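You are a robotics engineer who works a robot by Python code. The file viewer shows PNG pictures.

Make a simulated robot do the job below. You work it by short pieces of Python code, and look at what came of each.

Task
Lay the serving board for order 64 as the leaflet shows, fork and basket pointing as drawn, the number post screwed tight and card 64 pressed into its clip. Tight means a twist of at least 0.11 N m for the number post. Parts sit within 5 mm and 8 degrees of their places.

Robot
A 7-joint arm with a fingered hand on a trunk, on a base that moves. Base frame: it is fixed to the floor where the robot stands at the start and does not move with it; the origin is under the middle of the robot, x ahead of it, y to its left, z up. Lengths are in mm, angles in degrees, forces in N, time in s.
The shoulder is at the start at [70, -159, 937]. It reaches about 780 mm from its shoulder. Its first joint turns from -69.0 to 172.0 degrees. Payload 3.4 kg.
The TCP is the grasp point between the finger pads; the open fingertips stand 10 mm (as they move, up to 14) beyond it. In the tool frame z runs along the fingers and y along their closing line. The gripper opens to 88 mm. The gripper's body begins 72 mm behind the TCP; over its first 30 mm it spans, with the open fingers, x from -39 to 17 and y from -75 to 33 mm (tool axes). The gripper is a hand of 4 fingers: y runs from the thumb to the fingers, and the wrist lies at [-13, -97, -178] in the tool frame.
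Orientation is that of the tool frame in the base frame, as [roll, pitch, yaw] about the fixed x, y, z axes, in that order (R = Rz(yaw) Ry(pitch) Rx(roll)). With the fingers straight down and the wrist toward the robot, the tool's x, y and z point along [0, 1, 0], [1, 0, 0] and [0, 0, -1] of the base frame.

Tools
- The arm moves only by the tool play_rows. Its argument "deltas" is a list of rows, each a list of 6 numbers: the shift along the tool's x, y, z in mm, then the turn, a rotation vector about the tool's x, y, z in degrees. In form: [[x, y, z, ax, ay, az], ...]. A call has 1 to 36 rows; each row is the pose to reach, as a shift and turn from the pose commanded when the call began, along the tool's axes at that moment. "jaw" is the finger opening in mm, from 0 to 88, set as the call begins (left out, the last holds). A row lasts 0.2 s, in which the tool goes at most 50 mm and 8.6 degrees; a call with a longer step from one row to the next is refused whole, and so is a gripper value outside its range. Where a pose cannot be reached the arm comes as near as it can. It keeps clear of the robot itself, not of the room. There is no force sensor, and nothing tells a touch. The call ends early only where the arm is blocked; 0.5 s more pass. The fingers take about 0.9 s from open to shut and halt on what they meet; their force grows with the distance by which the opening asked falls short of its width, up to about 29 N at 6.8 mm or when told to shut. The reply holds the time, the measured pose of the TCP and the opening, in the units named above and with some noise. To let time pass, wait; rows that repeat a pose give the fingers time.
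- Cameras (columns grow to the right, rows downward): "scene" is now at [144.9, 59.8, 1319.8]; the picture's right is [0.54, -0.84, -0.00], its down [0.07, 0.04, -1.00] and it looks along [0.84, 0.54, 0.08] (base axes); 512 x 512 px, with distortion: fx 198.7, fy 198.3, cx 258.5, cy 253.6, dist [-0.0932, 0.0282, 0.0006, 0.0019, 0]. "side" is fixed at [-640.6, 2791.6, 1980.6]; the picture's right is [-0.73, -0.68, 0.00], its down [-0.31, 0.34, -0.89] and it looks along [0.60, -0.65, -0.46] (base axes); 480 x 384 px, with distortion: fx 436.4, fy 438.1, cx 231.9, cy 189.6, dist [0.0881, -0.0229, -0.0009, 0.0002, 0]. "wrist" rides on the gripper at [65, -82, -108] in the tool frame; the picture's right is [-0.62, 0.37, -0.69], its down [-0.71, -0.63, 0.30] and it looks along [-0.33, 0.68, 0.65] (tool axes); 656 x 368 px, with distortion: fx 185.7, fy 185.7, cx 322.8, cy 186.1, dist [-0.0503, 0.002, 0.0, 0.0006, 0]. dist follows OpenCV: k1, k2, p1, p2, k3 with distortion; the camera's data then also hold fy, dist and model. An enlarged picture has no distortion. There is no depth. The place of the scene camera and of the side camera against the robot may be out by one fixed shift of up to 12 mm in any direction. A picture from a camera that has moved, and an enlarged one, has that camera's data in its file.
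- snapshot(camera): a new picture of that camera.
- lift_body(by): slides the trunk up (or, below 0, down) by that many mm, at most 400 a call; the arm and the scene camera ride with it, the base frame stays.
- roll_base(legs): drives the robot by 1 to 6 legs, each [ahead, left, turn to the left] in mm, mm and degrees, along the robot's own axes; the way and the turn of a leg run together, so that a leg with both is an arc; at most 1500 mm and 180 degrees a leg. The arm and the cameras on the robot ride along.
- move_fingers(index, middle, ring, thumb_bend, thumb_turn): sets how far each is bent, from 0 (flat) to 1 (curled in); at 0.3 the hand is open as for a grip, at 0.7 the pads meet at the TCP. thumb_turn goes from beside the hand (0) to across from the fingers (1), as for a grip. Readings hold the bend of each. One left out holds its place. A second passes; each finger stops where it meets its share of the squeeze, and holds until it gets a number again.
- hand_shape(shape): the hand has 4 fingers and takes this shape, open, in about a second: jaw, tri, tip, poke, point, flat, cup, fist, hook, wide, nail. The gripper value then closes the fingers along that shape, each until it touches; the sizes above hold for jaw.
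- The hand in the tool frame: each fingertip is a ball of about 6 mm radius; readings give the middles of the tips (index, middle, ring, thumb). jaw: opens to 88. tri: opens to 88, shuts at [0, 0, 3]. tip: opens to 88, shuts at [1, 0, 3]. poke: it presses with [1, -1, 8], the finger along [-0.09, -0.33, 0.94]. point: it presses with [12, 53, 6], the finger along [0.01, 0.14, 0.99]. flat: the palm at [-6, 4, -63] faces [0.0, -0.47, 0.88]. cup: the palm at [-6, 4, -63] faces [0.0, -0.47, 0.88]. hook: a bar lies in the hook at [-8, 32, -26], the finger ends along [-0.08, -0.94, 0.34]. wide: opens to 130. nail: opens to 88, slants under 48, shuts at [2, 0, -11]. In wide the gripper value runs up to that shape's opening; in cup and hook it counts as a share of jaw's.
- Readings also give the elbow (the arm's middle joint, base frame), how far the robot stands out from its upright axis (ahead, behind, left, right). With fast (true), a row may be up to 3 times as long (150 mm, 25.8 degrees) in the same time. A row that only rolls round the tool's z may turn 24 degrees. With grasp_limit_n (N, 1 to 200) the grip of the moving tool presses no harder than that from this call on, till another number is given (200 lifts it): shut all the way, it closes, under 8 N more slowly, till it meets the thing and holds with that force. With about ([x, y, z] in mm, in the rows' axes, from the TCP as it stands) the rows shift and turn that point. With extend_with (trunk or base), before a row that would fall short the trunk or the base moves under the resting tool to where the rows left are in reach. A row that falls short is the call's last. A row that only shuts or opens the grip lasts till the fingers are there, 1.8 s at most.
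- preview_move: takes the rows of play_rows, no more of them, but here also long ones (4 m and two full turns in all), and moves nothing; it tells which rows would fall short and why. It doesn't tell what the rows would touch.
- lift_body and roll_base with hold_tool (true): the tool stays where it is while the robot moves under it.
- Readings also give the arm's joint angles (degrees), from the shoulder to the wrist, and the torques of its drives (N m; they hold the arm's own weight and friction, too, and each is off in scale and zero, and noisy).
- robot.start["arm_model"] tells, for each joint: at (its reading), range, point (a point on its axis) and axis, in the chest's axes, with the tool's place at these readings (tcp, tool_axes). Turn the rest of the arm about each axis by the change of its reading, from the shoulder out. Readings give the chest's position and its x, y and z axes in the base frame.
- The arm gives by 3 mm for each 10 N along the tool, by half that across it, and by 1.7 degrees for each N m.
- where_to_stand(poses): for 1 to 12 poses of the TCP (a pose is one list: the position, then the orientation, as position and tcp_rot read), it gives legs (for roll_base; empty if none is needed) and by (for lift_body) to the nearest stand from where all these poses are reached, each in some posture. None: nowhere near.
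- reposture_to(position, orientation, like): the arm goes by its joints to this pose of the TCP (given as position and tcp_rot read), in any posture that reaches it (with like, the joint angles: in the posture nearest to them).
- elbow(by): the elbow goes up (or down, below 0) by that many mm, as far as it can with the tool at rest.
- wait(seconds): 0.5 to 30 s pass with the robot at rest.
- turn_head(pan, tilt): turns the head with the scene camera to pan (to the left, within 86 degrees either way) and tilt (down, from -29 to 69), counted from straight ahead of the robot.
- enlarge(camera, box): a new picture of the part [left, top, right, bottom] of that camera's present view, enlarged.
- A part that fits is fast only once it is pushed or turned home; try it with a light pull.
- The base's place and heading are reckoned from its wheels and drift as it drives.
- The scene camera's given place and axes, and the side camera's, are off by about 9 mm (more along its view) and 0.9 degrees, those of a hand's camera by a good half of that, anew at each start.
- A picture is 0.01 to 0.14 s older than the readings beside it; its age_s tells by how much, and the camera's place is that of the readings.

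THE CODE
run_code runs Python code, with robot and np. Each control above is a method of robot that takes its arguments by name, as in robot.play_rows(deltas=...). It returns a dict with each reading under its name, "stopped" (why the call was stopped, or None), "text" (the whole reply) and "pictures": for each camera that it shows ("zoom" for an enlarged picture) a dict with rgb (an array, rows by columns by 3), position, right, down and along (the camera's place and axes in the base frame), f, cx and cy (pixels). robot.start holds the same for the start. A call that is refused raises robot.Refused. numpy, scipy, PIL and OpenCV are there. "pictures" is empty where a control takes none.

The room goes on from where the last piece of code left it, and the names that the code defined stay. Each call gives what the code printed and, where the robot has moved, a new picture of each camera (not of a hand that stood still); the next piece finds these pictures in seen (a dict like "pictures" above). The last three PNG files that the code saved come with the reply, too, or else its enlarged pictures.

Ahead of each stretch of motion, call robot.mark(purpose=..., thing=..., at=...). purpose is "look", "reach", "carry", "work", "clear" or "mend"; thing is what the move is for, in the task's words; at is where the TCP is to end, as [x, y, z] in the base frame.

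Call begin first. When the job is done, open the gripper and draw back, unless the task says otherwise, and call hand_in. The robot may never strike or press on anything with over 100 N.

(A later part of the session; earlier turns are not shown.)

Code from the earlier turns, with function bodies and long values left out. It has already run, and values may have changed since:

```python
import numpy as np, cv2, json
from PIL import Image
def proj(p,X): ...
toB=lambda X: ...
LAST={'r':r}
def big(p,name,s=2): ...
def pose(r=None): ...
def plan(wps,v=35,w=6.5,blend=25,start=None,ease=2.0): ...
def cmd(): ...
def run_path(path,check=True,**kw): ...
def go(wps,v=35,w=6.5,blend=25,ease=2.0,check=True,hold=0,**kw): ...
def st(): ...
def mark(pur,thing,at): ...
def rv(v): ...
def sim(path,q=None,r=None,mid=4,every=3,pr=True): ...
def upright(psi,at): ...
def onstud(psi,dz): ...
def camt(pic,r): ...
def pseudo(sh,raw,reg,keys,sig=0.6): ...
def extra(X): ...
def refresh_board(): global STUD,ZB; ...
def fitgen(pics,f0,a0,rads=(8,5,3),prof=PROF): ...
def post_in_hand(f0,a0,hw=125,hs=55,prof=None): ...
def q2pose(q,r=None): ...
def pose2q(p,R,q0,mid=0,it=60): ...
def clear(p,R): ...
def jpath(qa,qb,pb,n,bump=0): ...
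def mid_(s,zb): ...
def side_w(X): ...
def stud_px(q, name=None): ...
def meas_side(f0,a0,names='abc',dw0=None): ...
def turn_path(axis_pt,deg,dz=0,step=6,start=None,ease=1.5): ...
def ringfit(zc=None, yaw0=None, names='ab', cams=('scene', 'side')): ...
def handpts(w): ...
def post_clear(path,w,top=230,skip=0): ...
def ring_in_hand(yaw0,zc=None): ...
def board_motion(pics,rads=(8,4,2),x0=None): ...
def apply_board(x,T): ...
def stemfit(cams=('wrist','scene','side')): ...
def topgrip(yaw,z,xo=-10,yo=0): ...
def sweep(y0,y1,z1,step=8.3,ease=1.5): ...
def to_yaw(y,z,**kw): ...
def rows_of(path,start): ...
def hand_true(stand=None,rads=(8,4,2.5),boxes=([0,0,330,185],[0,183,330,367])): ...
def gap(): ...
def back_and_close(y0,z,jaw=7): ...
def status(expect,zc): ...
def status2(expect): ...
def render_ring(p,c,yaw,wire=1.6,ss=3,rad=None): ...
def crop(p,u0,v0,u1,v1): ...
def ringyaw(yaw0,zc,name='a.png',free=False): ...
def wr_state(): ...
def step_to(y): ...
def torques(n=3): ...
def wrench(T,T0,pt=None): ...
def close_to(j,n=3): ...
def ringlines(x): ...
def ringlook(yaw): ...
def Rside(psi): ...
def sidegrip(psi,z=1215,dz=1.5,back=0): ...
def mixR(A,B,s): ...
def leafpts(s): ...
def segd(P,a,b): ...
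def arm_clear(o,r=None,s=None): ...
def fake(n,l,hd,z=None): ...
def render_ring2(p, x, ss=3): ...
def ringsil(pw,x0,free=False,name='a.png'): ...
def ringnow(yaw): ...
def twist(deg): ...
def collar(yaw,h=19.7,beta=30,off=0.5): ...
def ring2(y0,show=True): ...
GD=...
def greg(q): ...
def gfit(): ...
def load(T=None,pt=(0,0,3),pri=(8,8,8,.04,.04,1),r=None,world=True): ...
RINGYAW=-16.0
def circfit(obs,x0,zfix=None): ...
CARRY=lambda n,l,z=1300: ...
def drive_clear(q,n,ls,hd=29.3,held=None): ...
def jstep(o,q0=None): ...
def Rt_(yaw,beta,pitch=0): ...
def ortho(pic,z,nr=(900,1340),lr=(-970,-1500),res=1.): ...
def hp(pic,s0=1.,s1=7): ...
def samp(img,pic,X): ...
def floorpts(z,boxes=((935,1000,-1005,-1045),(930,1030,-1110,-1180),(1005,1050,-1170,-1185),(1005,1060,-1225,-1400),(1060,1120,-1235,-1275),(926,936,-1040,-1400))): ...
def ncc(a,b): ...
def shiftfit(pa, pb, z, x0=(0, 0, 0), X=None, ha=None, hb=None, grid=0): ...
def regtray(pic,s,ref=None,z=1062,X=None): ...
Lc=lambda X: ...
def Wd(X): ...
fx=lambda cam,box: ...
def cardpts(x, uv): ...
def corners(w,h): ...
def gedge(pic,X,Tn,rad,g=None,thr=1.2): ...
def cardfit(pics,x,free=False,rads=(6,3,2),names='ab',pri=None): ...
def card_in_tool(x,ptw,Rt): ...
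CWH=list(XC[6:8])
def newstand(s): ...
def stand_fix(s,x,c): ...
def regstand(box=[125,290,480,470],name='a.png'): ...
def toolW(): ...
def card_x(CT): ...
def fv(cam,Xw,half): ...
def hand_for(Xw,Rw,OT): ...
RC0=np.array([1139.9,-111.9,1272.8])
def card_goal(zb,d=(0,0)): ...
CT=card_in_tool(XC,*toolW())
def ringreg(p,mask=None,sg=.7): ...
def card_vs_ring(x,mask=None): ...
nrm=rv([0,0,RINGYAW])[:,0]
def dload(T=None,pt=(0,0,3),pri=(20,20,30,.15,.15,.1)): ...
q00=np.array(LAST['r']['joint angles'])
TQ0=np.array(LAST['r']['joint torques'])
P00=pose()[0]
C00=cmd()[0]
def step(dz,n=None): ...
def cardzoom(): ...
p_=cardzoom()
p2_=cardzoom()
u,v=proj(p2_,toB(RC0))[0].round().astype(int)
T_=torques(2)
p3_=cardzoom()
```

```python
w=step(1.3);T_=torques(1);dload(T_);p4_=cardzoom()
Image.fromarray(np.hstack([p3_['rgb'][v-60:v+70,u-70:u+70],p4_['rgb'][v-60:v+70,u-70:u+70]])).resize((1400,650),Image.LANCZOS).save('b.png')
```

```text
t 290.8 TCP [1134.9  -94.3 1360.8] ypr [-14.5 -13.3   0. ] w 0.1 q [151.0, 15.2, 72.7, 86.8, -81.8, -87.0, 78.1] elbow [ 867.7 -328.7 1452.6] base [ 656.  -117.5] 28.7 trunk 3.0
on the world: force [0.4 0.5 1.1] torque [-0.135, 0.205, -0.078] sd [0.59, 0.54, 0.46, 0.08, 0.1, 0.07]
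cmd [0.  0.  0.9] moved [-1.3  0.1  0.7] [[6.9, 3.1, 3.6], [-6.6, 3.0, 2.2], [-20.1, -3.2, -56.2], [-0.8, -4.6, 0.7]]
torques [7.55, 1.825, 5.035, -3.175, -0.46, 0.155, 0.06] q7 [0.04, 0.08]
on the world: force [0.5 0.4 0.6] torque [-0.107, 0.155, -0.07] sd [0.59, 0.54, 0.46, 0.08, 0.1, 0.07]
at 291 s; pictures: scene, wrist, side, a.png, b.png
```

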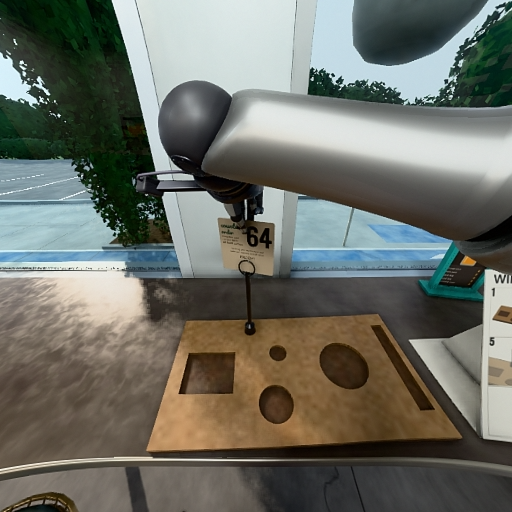

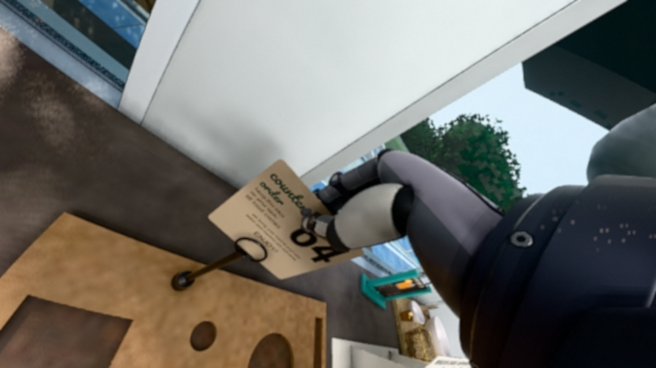

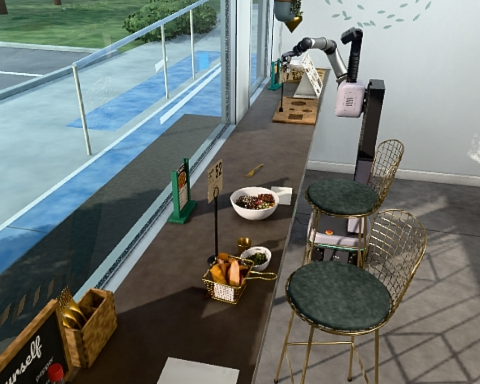

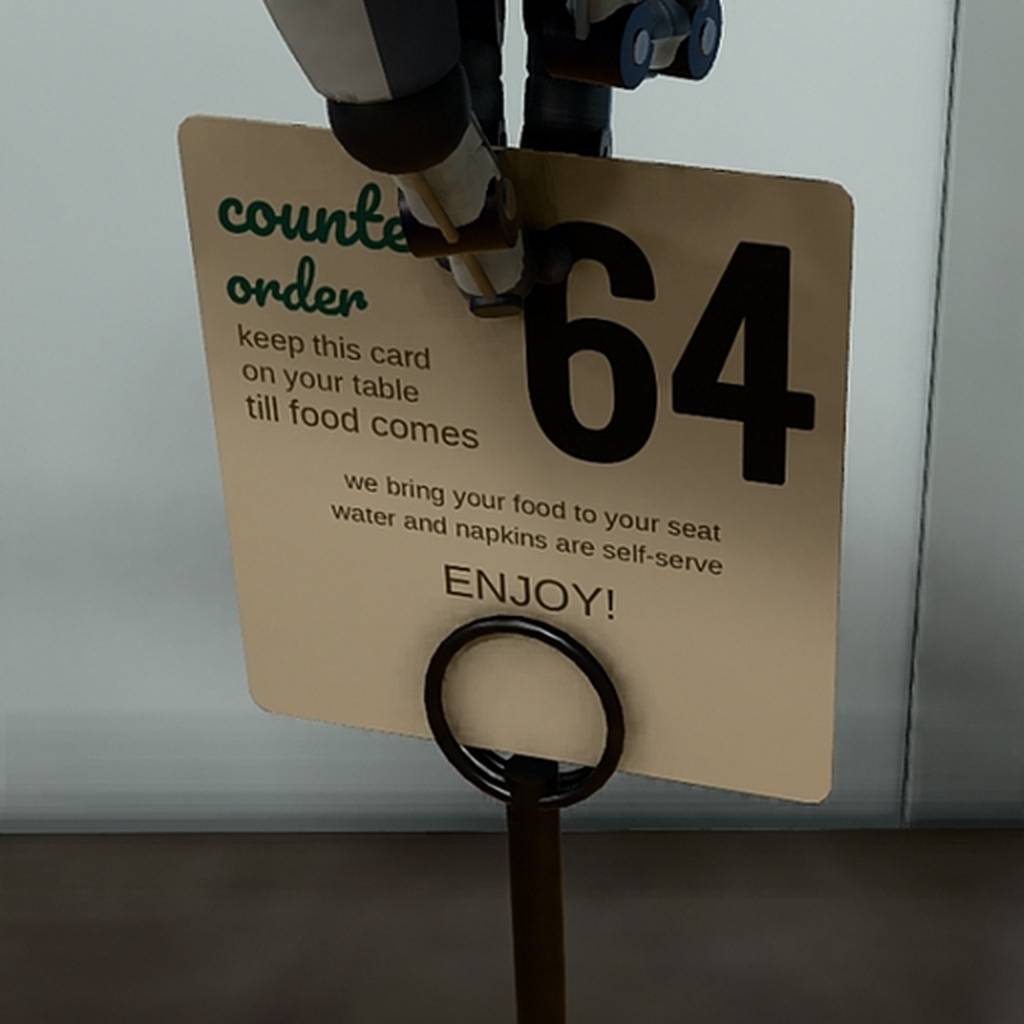

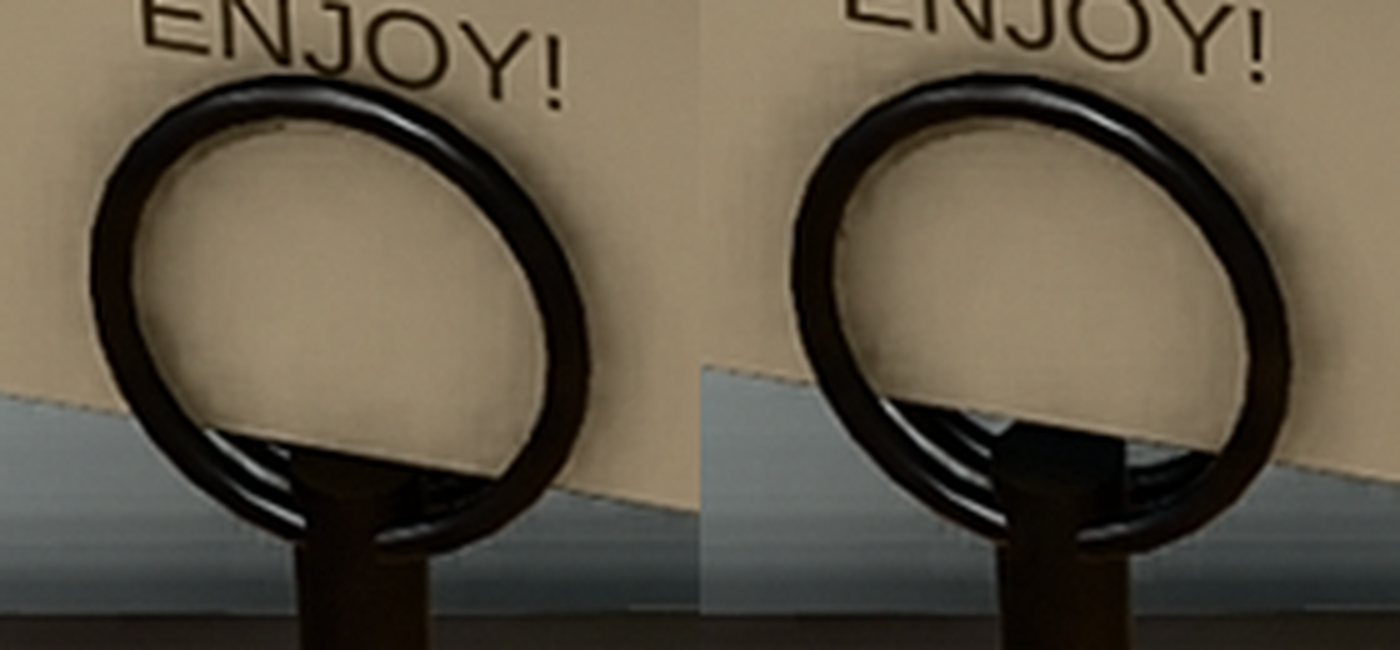

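```python
pc=cmd();mark('mend','card 64',pc[0]+[0,0,36])
r=go([(pc[0]+[0,0,36],pc[1])],v=9,ease=1.5)
x=card_x(CT);XC,off,pics=card_vs_ring(x)
```

```text
t 293.0 TCP [1135.7  -94.3 1398. ] ypr [-14.5 -13.3  -0.1] w 0.1 q [151.8, 12.9, 74.5, 78.3, -80.5, -90.2, 72.0] elbow [ 863.1 -316.  1459.1] base [ 656.  -117.5] 28.7 trunk 3.0
ring shift px [0.3 1.4] mm [0.1 0.5]
ring shift px [0.5 1.4] mm [0.2 0.7]
ring shift px [-0.2 -1.1] mm [-0.3 -1.2]
card [1138.98, -112.12, 1356.06, -0.2, 0.21, -16.35, 106.06, 113.63] med 0.25
bottom mid rel ring centre (normal, along, up) [-1.  -0.7 26.4] rot rel (yaw,pitch,roll) [-0.4  0.2 -0.2]
at 293 s; pictures: scene, wrist, side, c.png, a.png, b.png
```

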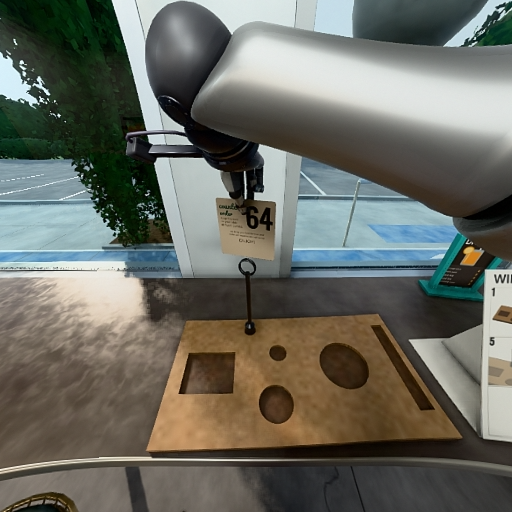

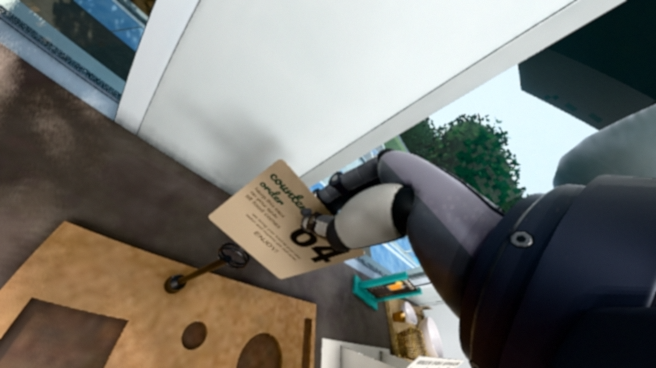

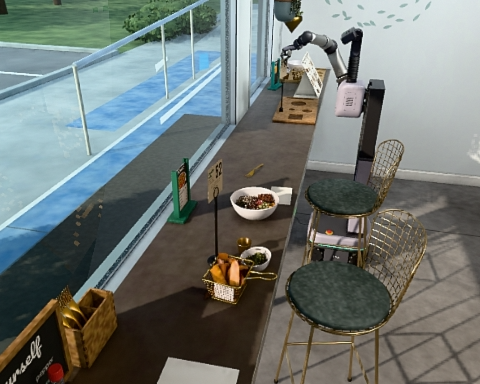

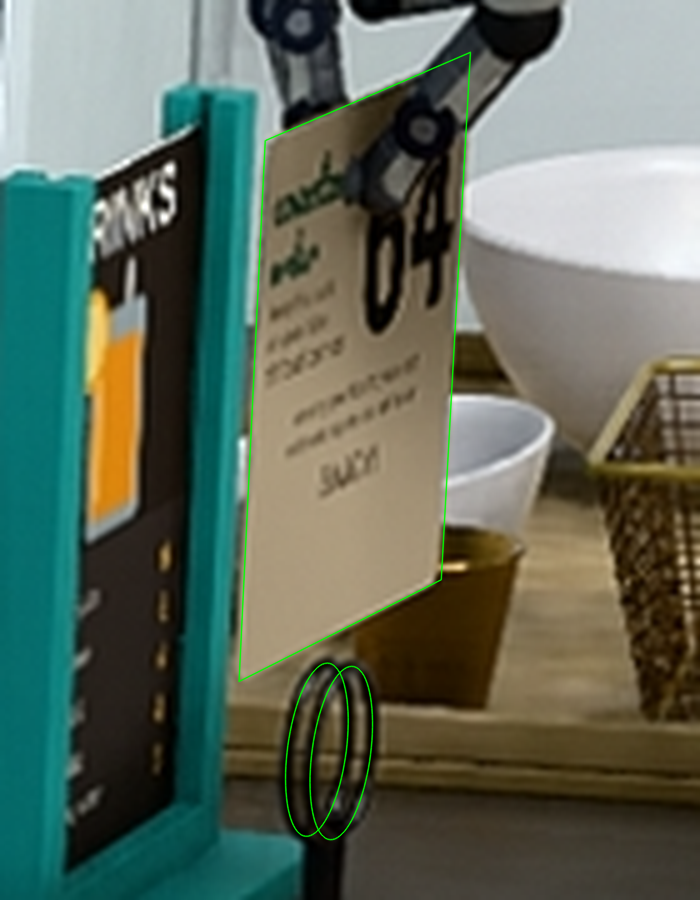

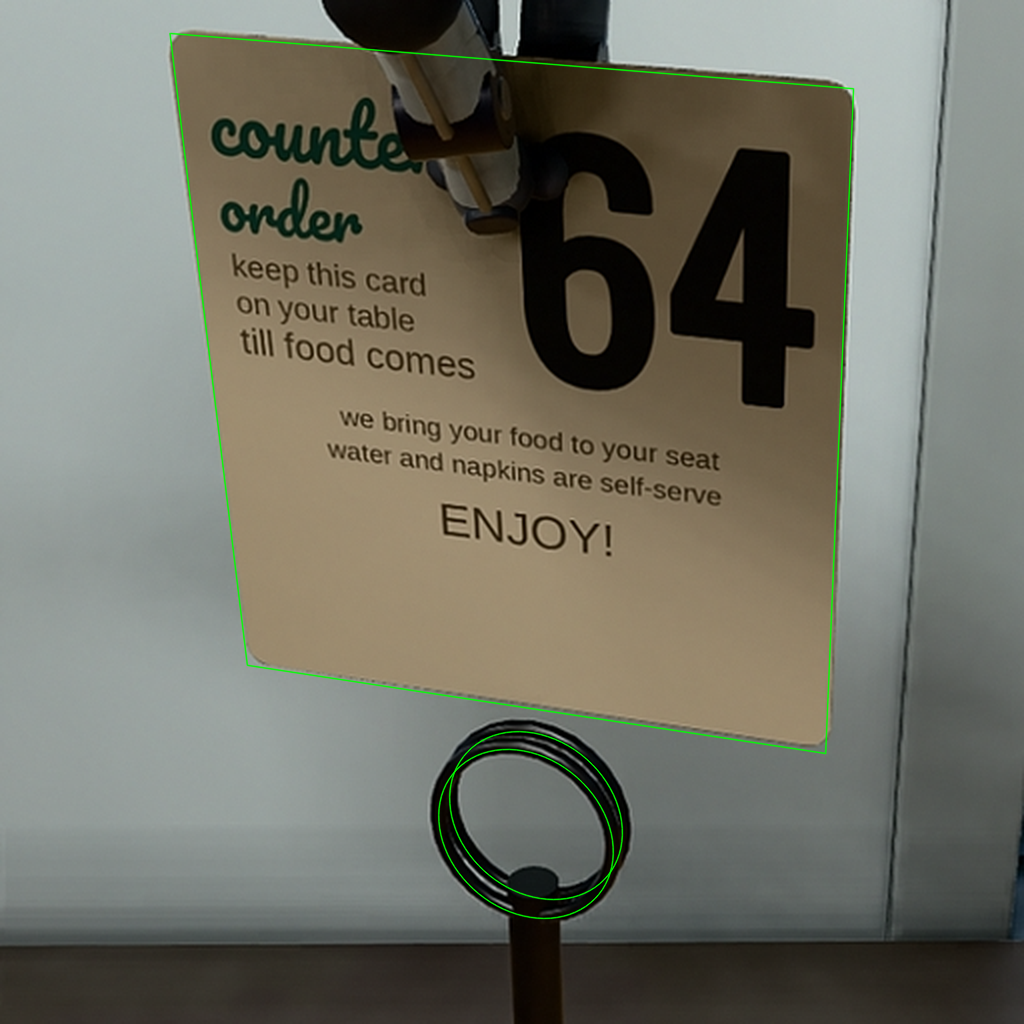

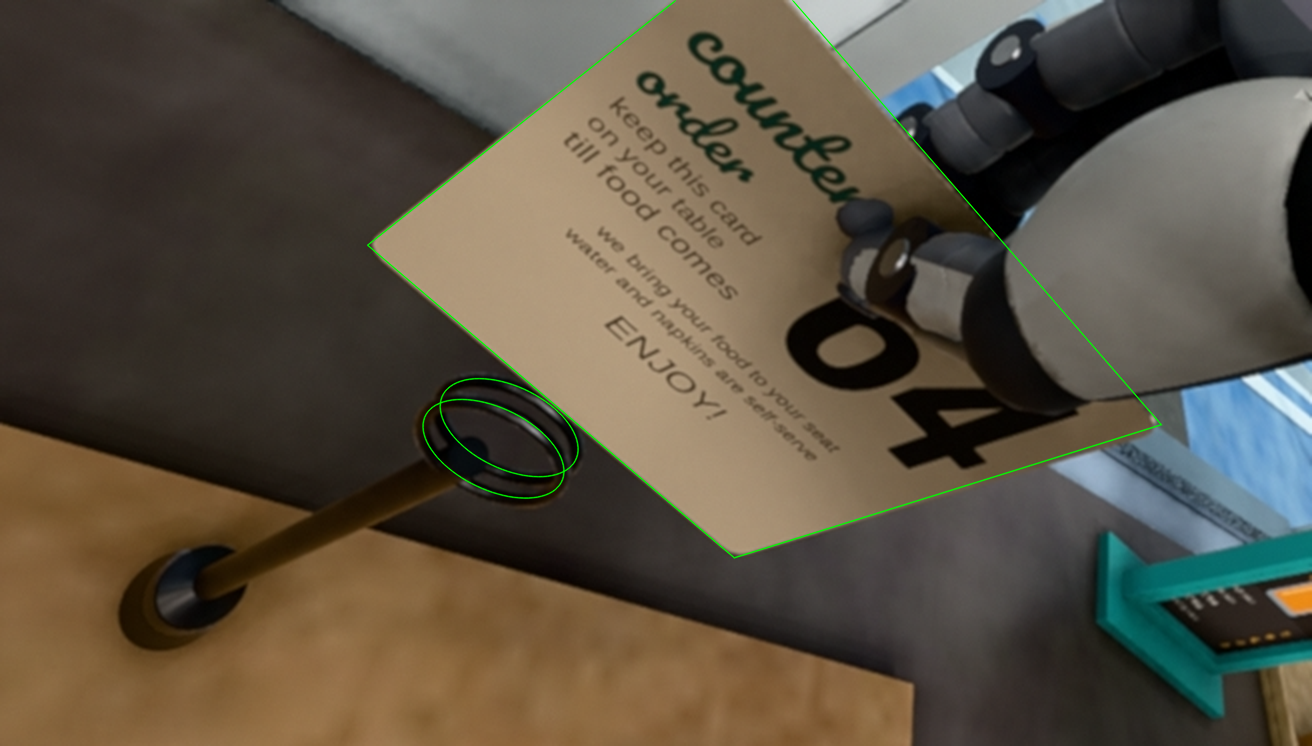

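```python
pc=cmd();Rr=rv([0,0,RINGYAW]);dxy=Rr@np.array([.6,.6,0]);C00=np.r_[pc[0][:2]+dxy[:2],C00[2]]
mark('work','card 64',C00-[0,0,2])
r=go([(pc[0]+dxy-[0,0,4],pc[1]),(C00,pc[1])],v=7,blend=2,ease=1.5)
q00=np.array(r['joint angles']);TQ0=np.array(r['joint torques']);P00=pose()[0];pa_=cardzoom()
x=card_x(CT);XC,off,pics=card_vs_ring(x,mask=lambda X:((X-RC0)@nrm<0))
assert abs(off[0])<2.6 and off[2]<-9
pc=cmd();r=go([(pc[0]-[0,0,15],pc[1])],v=3,ease=1,hold=2);w=dload();print('moved',pose()[0]-P00,r['fingertips'])
p5_=cardzoom()
Image.fromarray(np.hstack([q_['rgb'][v-60:v+70,u-70:u+70] for q_ in(pa_,p2_,p5_)])).resize((1680,520),Image.LANCZOS).save('b.png')
```

```text
t 294.7 TCP [1137.7  -93.9 1361. ] ypr [-14.5 -13.3  -0.1] w 0.1 q [150.3, 15.3, 73.3, 86.8, -82.5, -87.4, 78.3] elbow [ 871.6 -323.4 1451. ] base [ 656.  -117.5] 28.7 trunk 3.0
ring shift px [-0.1  0.6] mm [-0.   0.2]
ring shift px [ 2.7 -0.4] mm [ 1.3 -0.2]
ring shift px [-0.4 -0.6] mm [-0.5 -0.7]
card [1140.09, -111.33, 1318.48, -0.38, 1.28, -16.34, 106.06, 113.63] med 0.31
bottom mid rel ring centre (normal, along, up) [ -1.2   0.1 -11.1] rot rel (yaw,pitch,roll) [-0.4  1.2 -0.6]
t 296.3 TCP [1134.   -95.  1356.5] ypr [-14.7 -14.    0.4] w 0.9 q [150.6, 16.0, 72.7, 88.9, -83.1, -86.3, 80.0] elbow [ 871.6 -329.2 1452.7] base [ 656.  -117.5] 28.7 trunk 3.0
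on the world: force [  1.8  -1.4 -18. ] torque [0.07, 0.673, -0.116] sd [0.59, 0.54, 0.46, 0.07, 0.1, 0.07]
moved [-3.7 -1.1 -4.5] [[6.9, 4.6, 3.3], [-6.7, 4.9, 3.1], [-20.1, -3.2, -56.2], [0.9, -1.8, 0.2]]
at 296 s; pictures: scene, wrist, side, c.png, a.png, b.png
```

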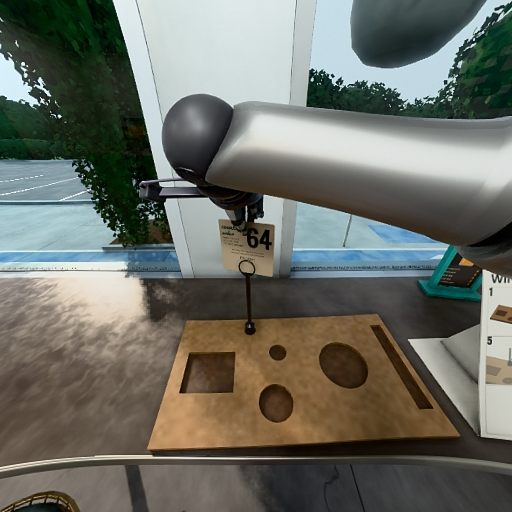

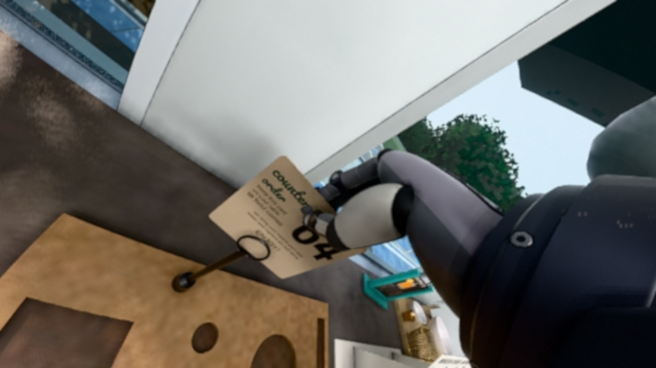

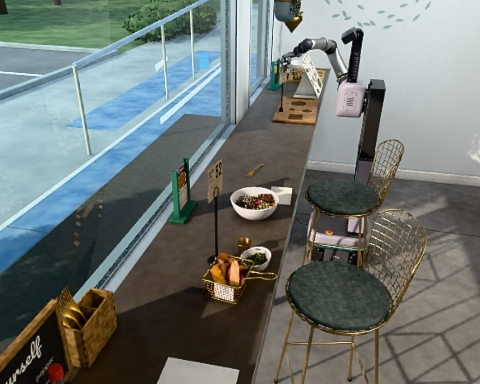

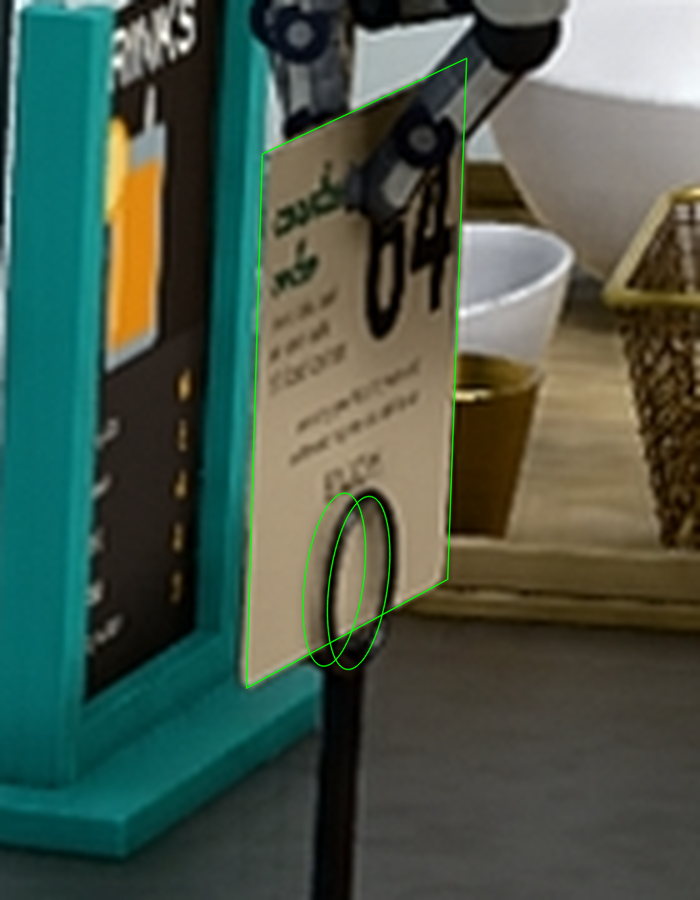

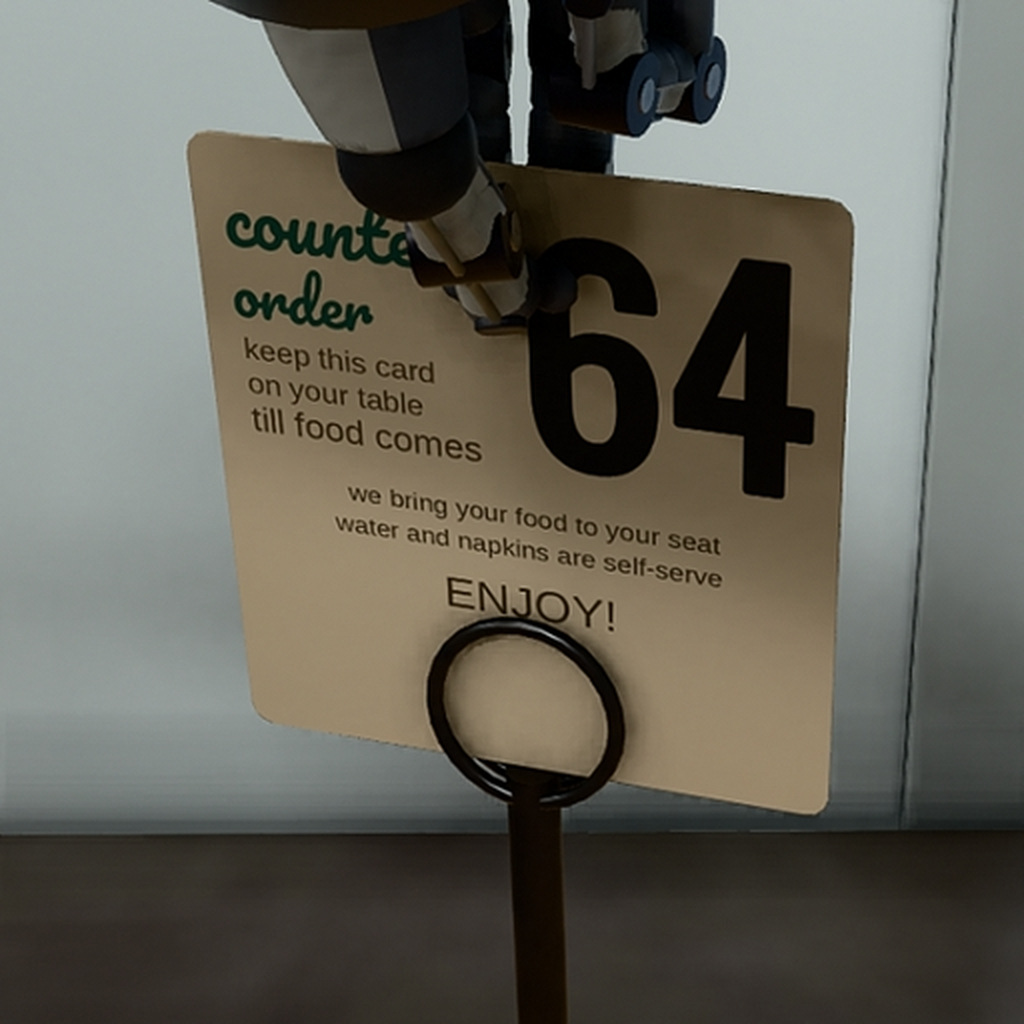

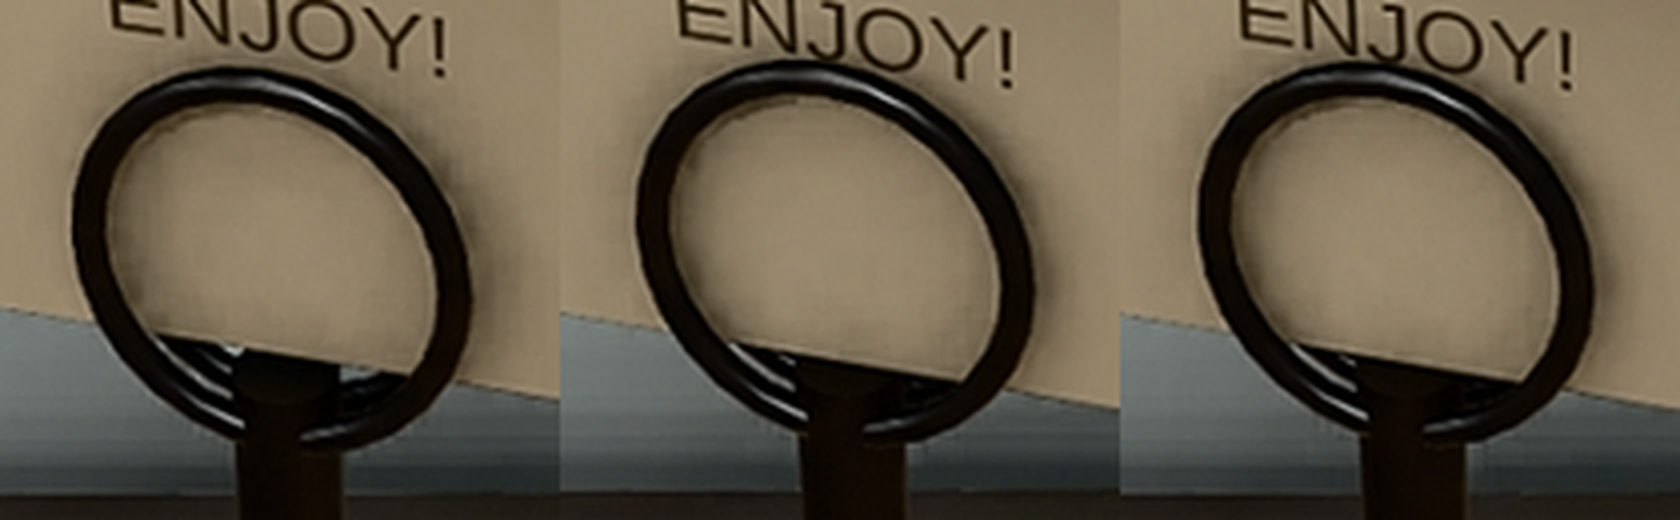

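```python
pc=cmd();tg=pc[0]+[-1.2,0,10];mark('work','card 64',tg)
r=go([(tg,pc[1])],v=3,ease=1,hold=1);T_=torques(1);w=dload(T_);print('cmd',cmd()[0]-C00,'moved',pose()[0]-P00,r['fingertips'])
p6_=cardzoom()
Image.fromarray(np.hstack([q_['rgb'][v-60:v+70,u-70:u+70] for q_ in(p2_,p5_,p6_)])).resize((1680,520),Image.LANCZOS).save('b.png')
```

```text
t 297.6 TCP [1134.7  -95.  1356.6] ypr [-14.6 -13.5   0.1] w 0.4 q [150.8, 15.7, 72.7, 88.1, -82.3, -86.8, 79.1] elbow [ 869.8 -327.4 1450. ] base [ 656.  -117.6] 28.7 trunk 3.0
torques [5.72, 1.385, 3.6, -2.105, 0.205, -0.14, 0.025] q7 [0.02, 0.03]
on the world: force [ 0.1 -0.3 -3.7] torque [0.004, 0.248, -0.01] sd [0.59, 0.54, 0.46, 0.08, 0.1, 0.07]
cmd [-1.2  0.  -5. ] moved [-3.1 -1.1 -4.4] [[6.9, 4.6, 3.3], [-6.7, 4.9, 3.1], [-20.1, -3.2, -56.2], [0.9, -1.8, 0.2]]
at 298 s; pictures: scene, wrist, side, a.png, b.png
```

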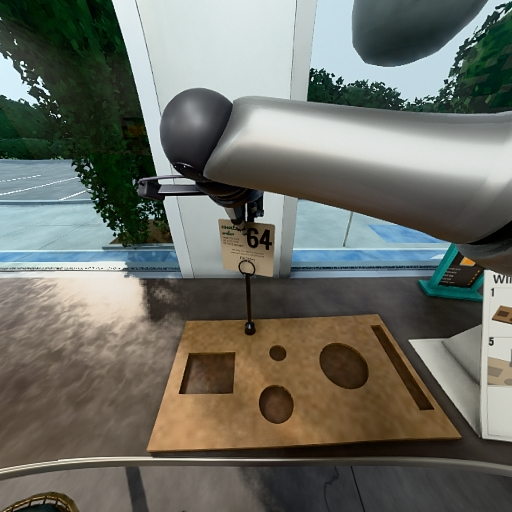

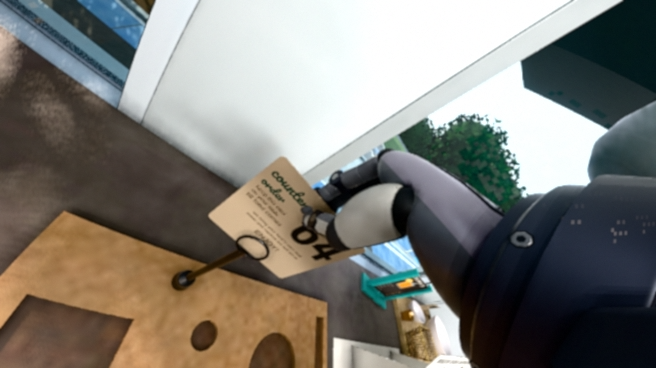

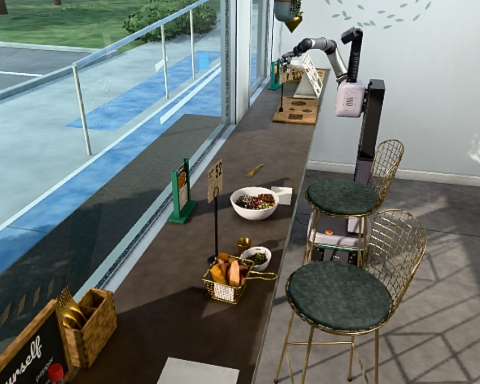

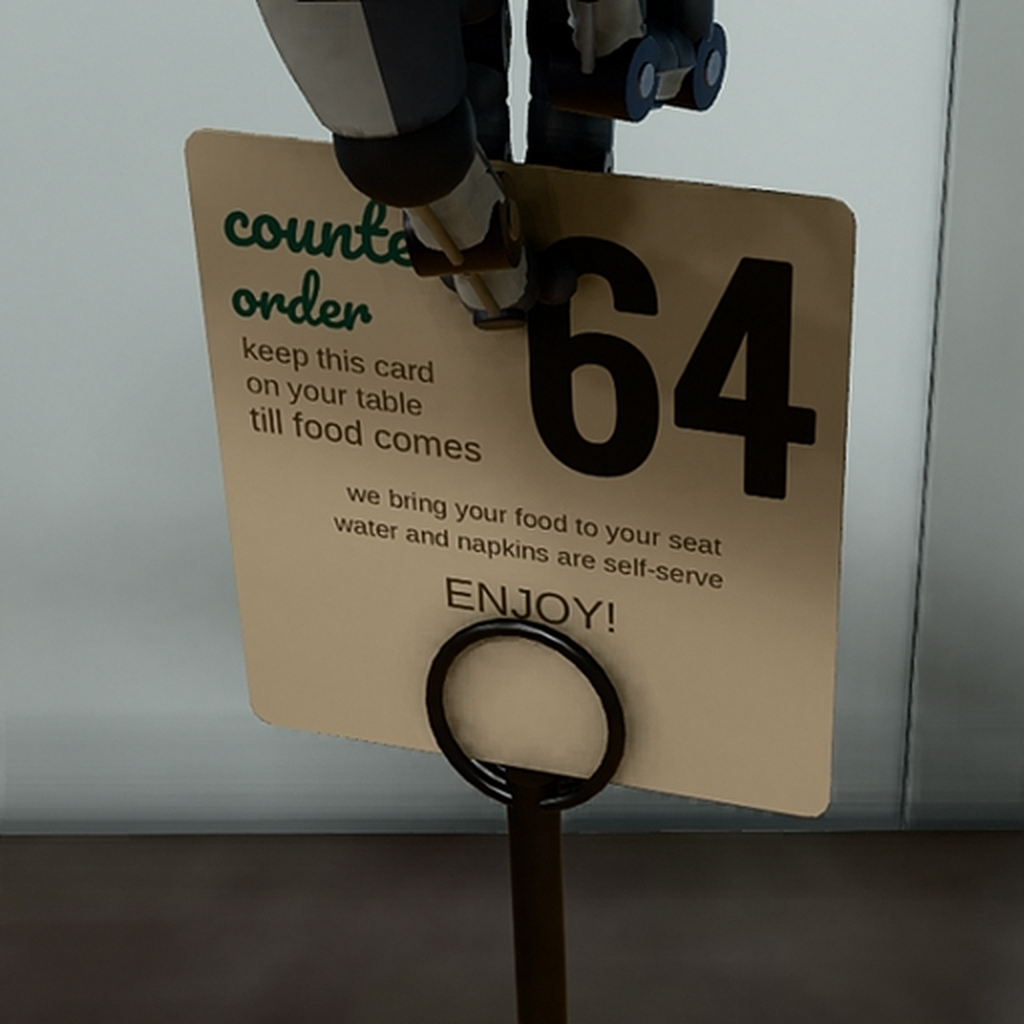

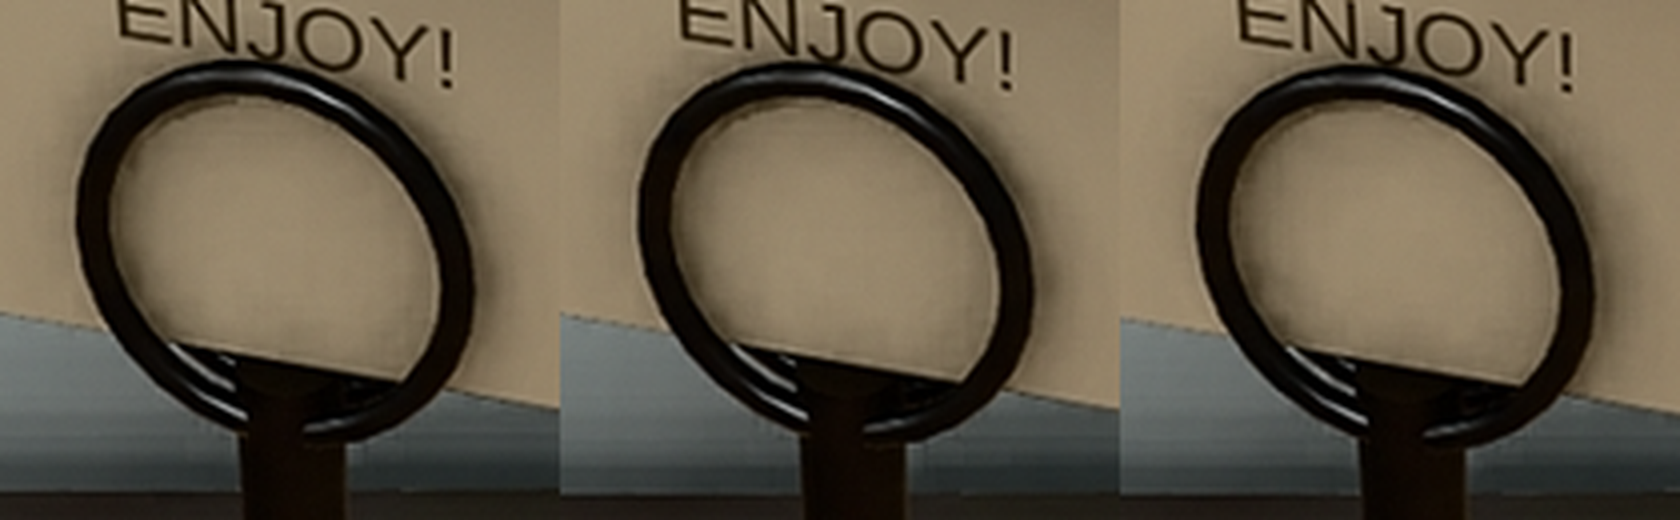

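```python
pc=cmd();tg=pc[0]+[-0.6,0,3.2];mark('work','card 64',tg)
r=go([(tg,pc[1])],v=1.5,ease=1,hold=1);T_=torques(2);w=dload(T_);print('cmd',cmd()[0]-C00,'moved',pose()[0]-P00,r['fingertips'])
p7_=cardzoom()
Image.fromarray(np.hstack([q_['rgb'][v-60:v+70,u-70:u+70] for q_ in(p5_,p6_,p7_)])).resize((1680,520),Image.LANCZOS).save('b.png')
```

```text
t 299.2 TCP [1135.   -94.6 1357.1] ypr [-14.5 -13.3  -0.2] w 0.1 q [150.9, 15.5, 72.7, 87.7, -82.0, -86.9, 78.7] elbow [ 869.5 -328.3 1450.5] base [ 656.  -117.6] 28.7 trunk 3.0
torques [7.783, 2.697, 5.427, -3.283, -0.65, 0.387, 0.11] q7 [0.11, 0.11, 0.11]
on the world: force [0.5 0.8 1.4] torque [-0.003, 0.044, 0.049] sd [0.59, 0.54, 0.46, 0.08, 0.1, 0.07]
cmd [-1.8  0.  -1.8] moved [-1.8 -0.  -3.1] [[6.9, 4.6, 3.3], [-6.6, 4.3, 3.2], [-20.1, -3.2, -56.2], [0.9, -1.8, 0.2]]
at 300 s; pictures: scene, wrist, side, a.png, b.png
```

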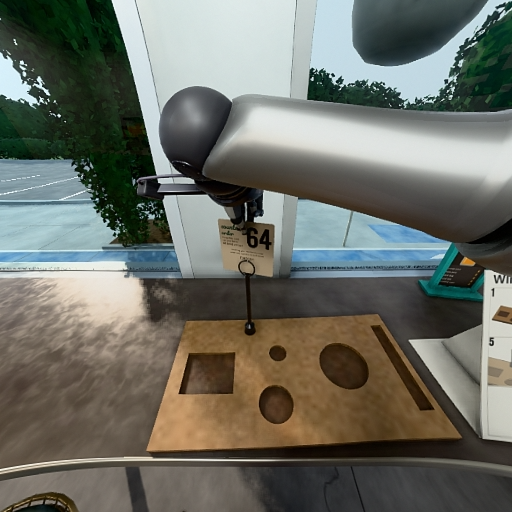

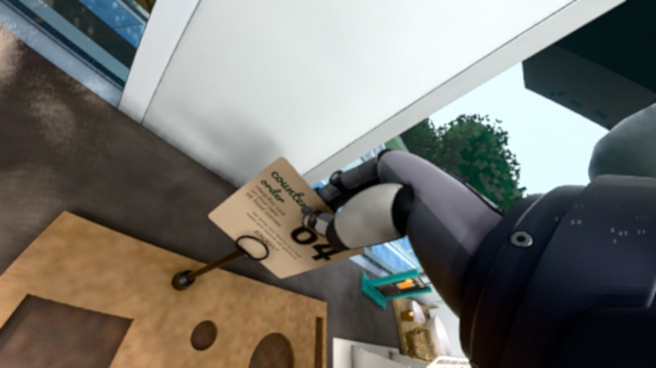

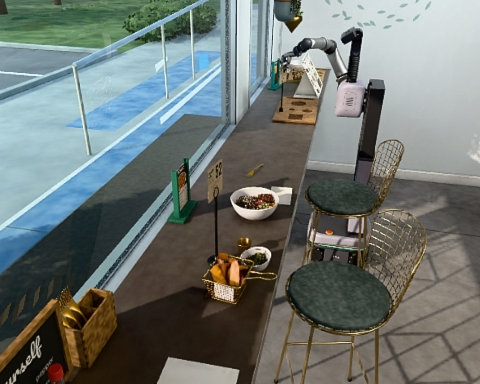

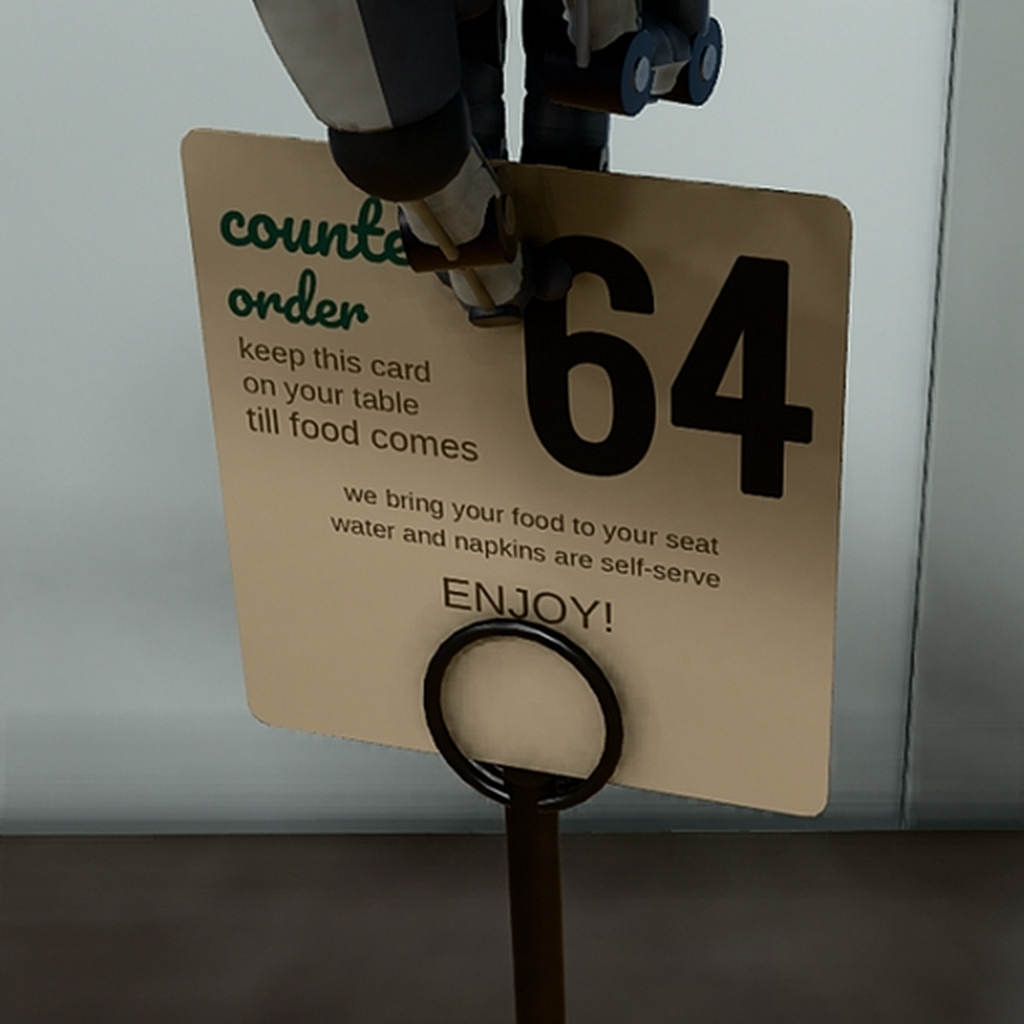

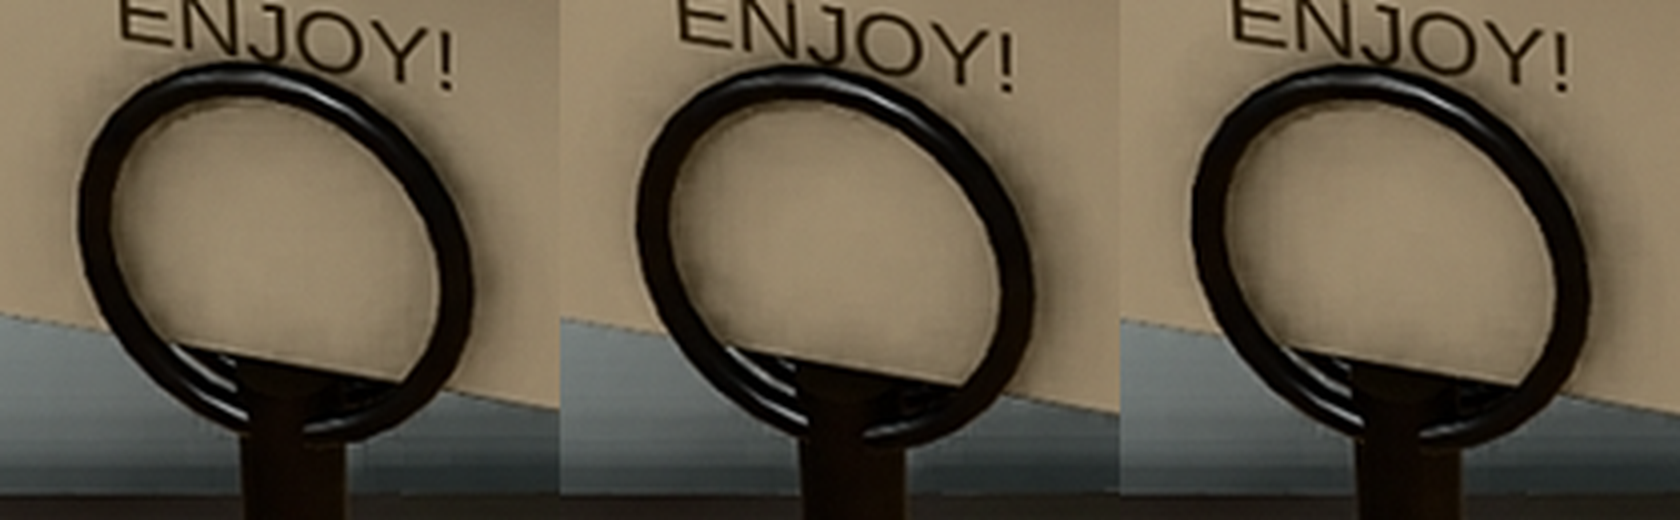

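```python
pc=cmd();mark('clear','card 64',pc[0]+[0,0,42])
p1=(pc[0]-[0,0,1.2],pc[1])
r=run_path([p1,p1],jaw=0,grasp_limit_n=4);print(r['fingertips'])
r=run_path([p1,p1]+plan([(p1[0]+[-3,0,44],p1[1])],v=16,start=p1,ease=1.5),jaw=34);st();print(r['fingertips'])
p8_=cardzoom()
x=np.r_[RC0+[0,0,-12.6+CWH[1]/2],0,0,RINGYAW,CWH];XC,off,pics=card_vs_ring(x,mask=lambda X:((X-RC0)@nrm<0))
Image.fromarray(np.hstack([q_['rgb'][v-60:v+70,u-70:u+70] for q_ in(p6_,p7_,p8_)])).resize((1680,520),Image.LANCZOS).save('b.png')
Image.fromarray(np.hstack([p7_['rgb'],p8_['rgb']])).resize((1536,768),Image.LANCZOS).save('a.png')
```

```text
[[6.9, 4.6, 3.3], [-7.1, 5.4, 3.5], [-20.1, -3.2, -56.2], [1.4, -3.7, 0.7]]
t 304.1 TCP [1131.6  -93.6 1400.3] ypr [-14.5 -13.2  -0.3] w 33.7 q [152.2, 13.0, 74.8, 78.5, -80.1, -90.6, 72.1] elbow [ 864.2 -316.2 1456.2] base [ 656.  -117.5] 28.7 trunk 3.0
[[7.9, 23.5, 3.0], [-6.9, 22.6, 3.3], [-21.5, -6.4, -47.7], [0.3, -23.1, 1.9]]
ring shift px [-0.2  0.7] mm [-0.1  0.2]
ring shift px [ 2.8 -0.1] mm [ 1.5 -0. ]
ring shift px [-0.3 -0.6] mm [-0.4 -0.7]
card [1139.07, -111.69, 1317.64, 0.02, 0.68, -16.34, 106.06, 113.63] med 0.36
bottom mid rel ring centre (normal, along, up) [ -1.5  -0.1 -12. ] rot rel (yaw,pitch,roll) [-0.3  0.7 -0.1]
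at 304 s; pictures: scene, wrist, side, c.png, b.png, a.png
```

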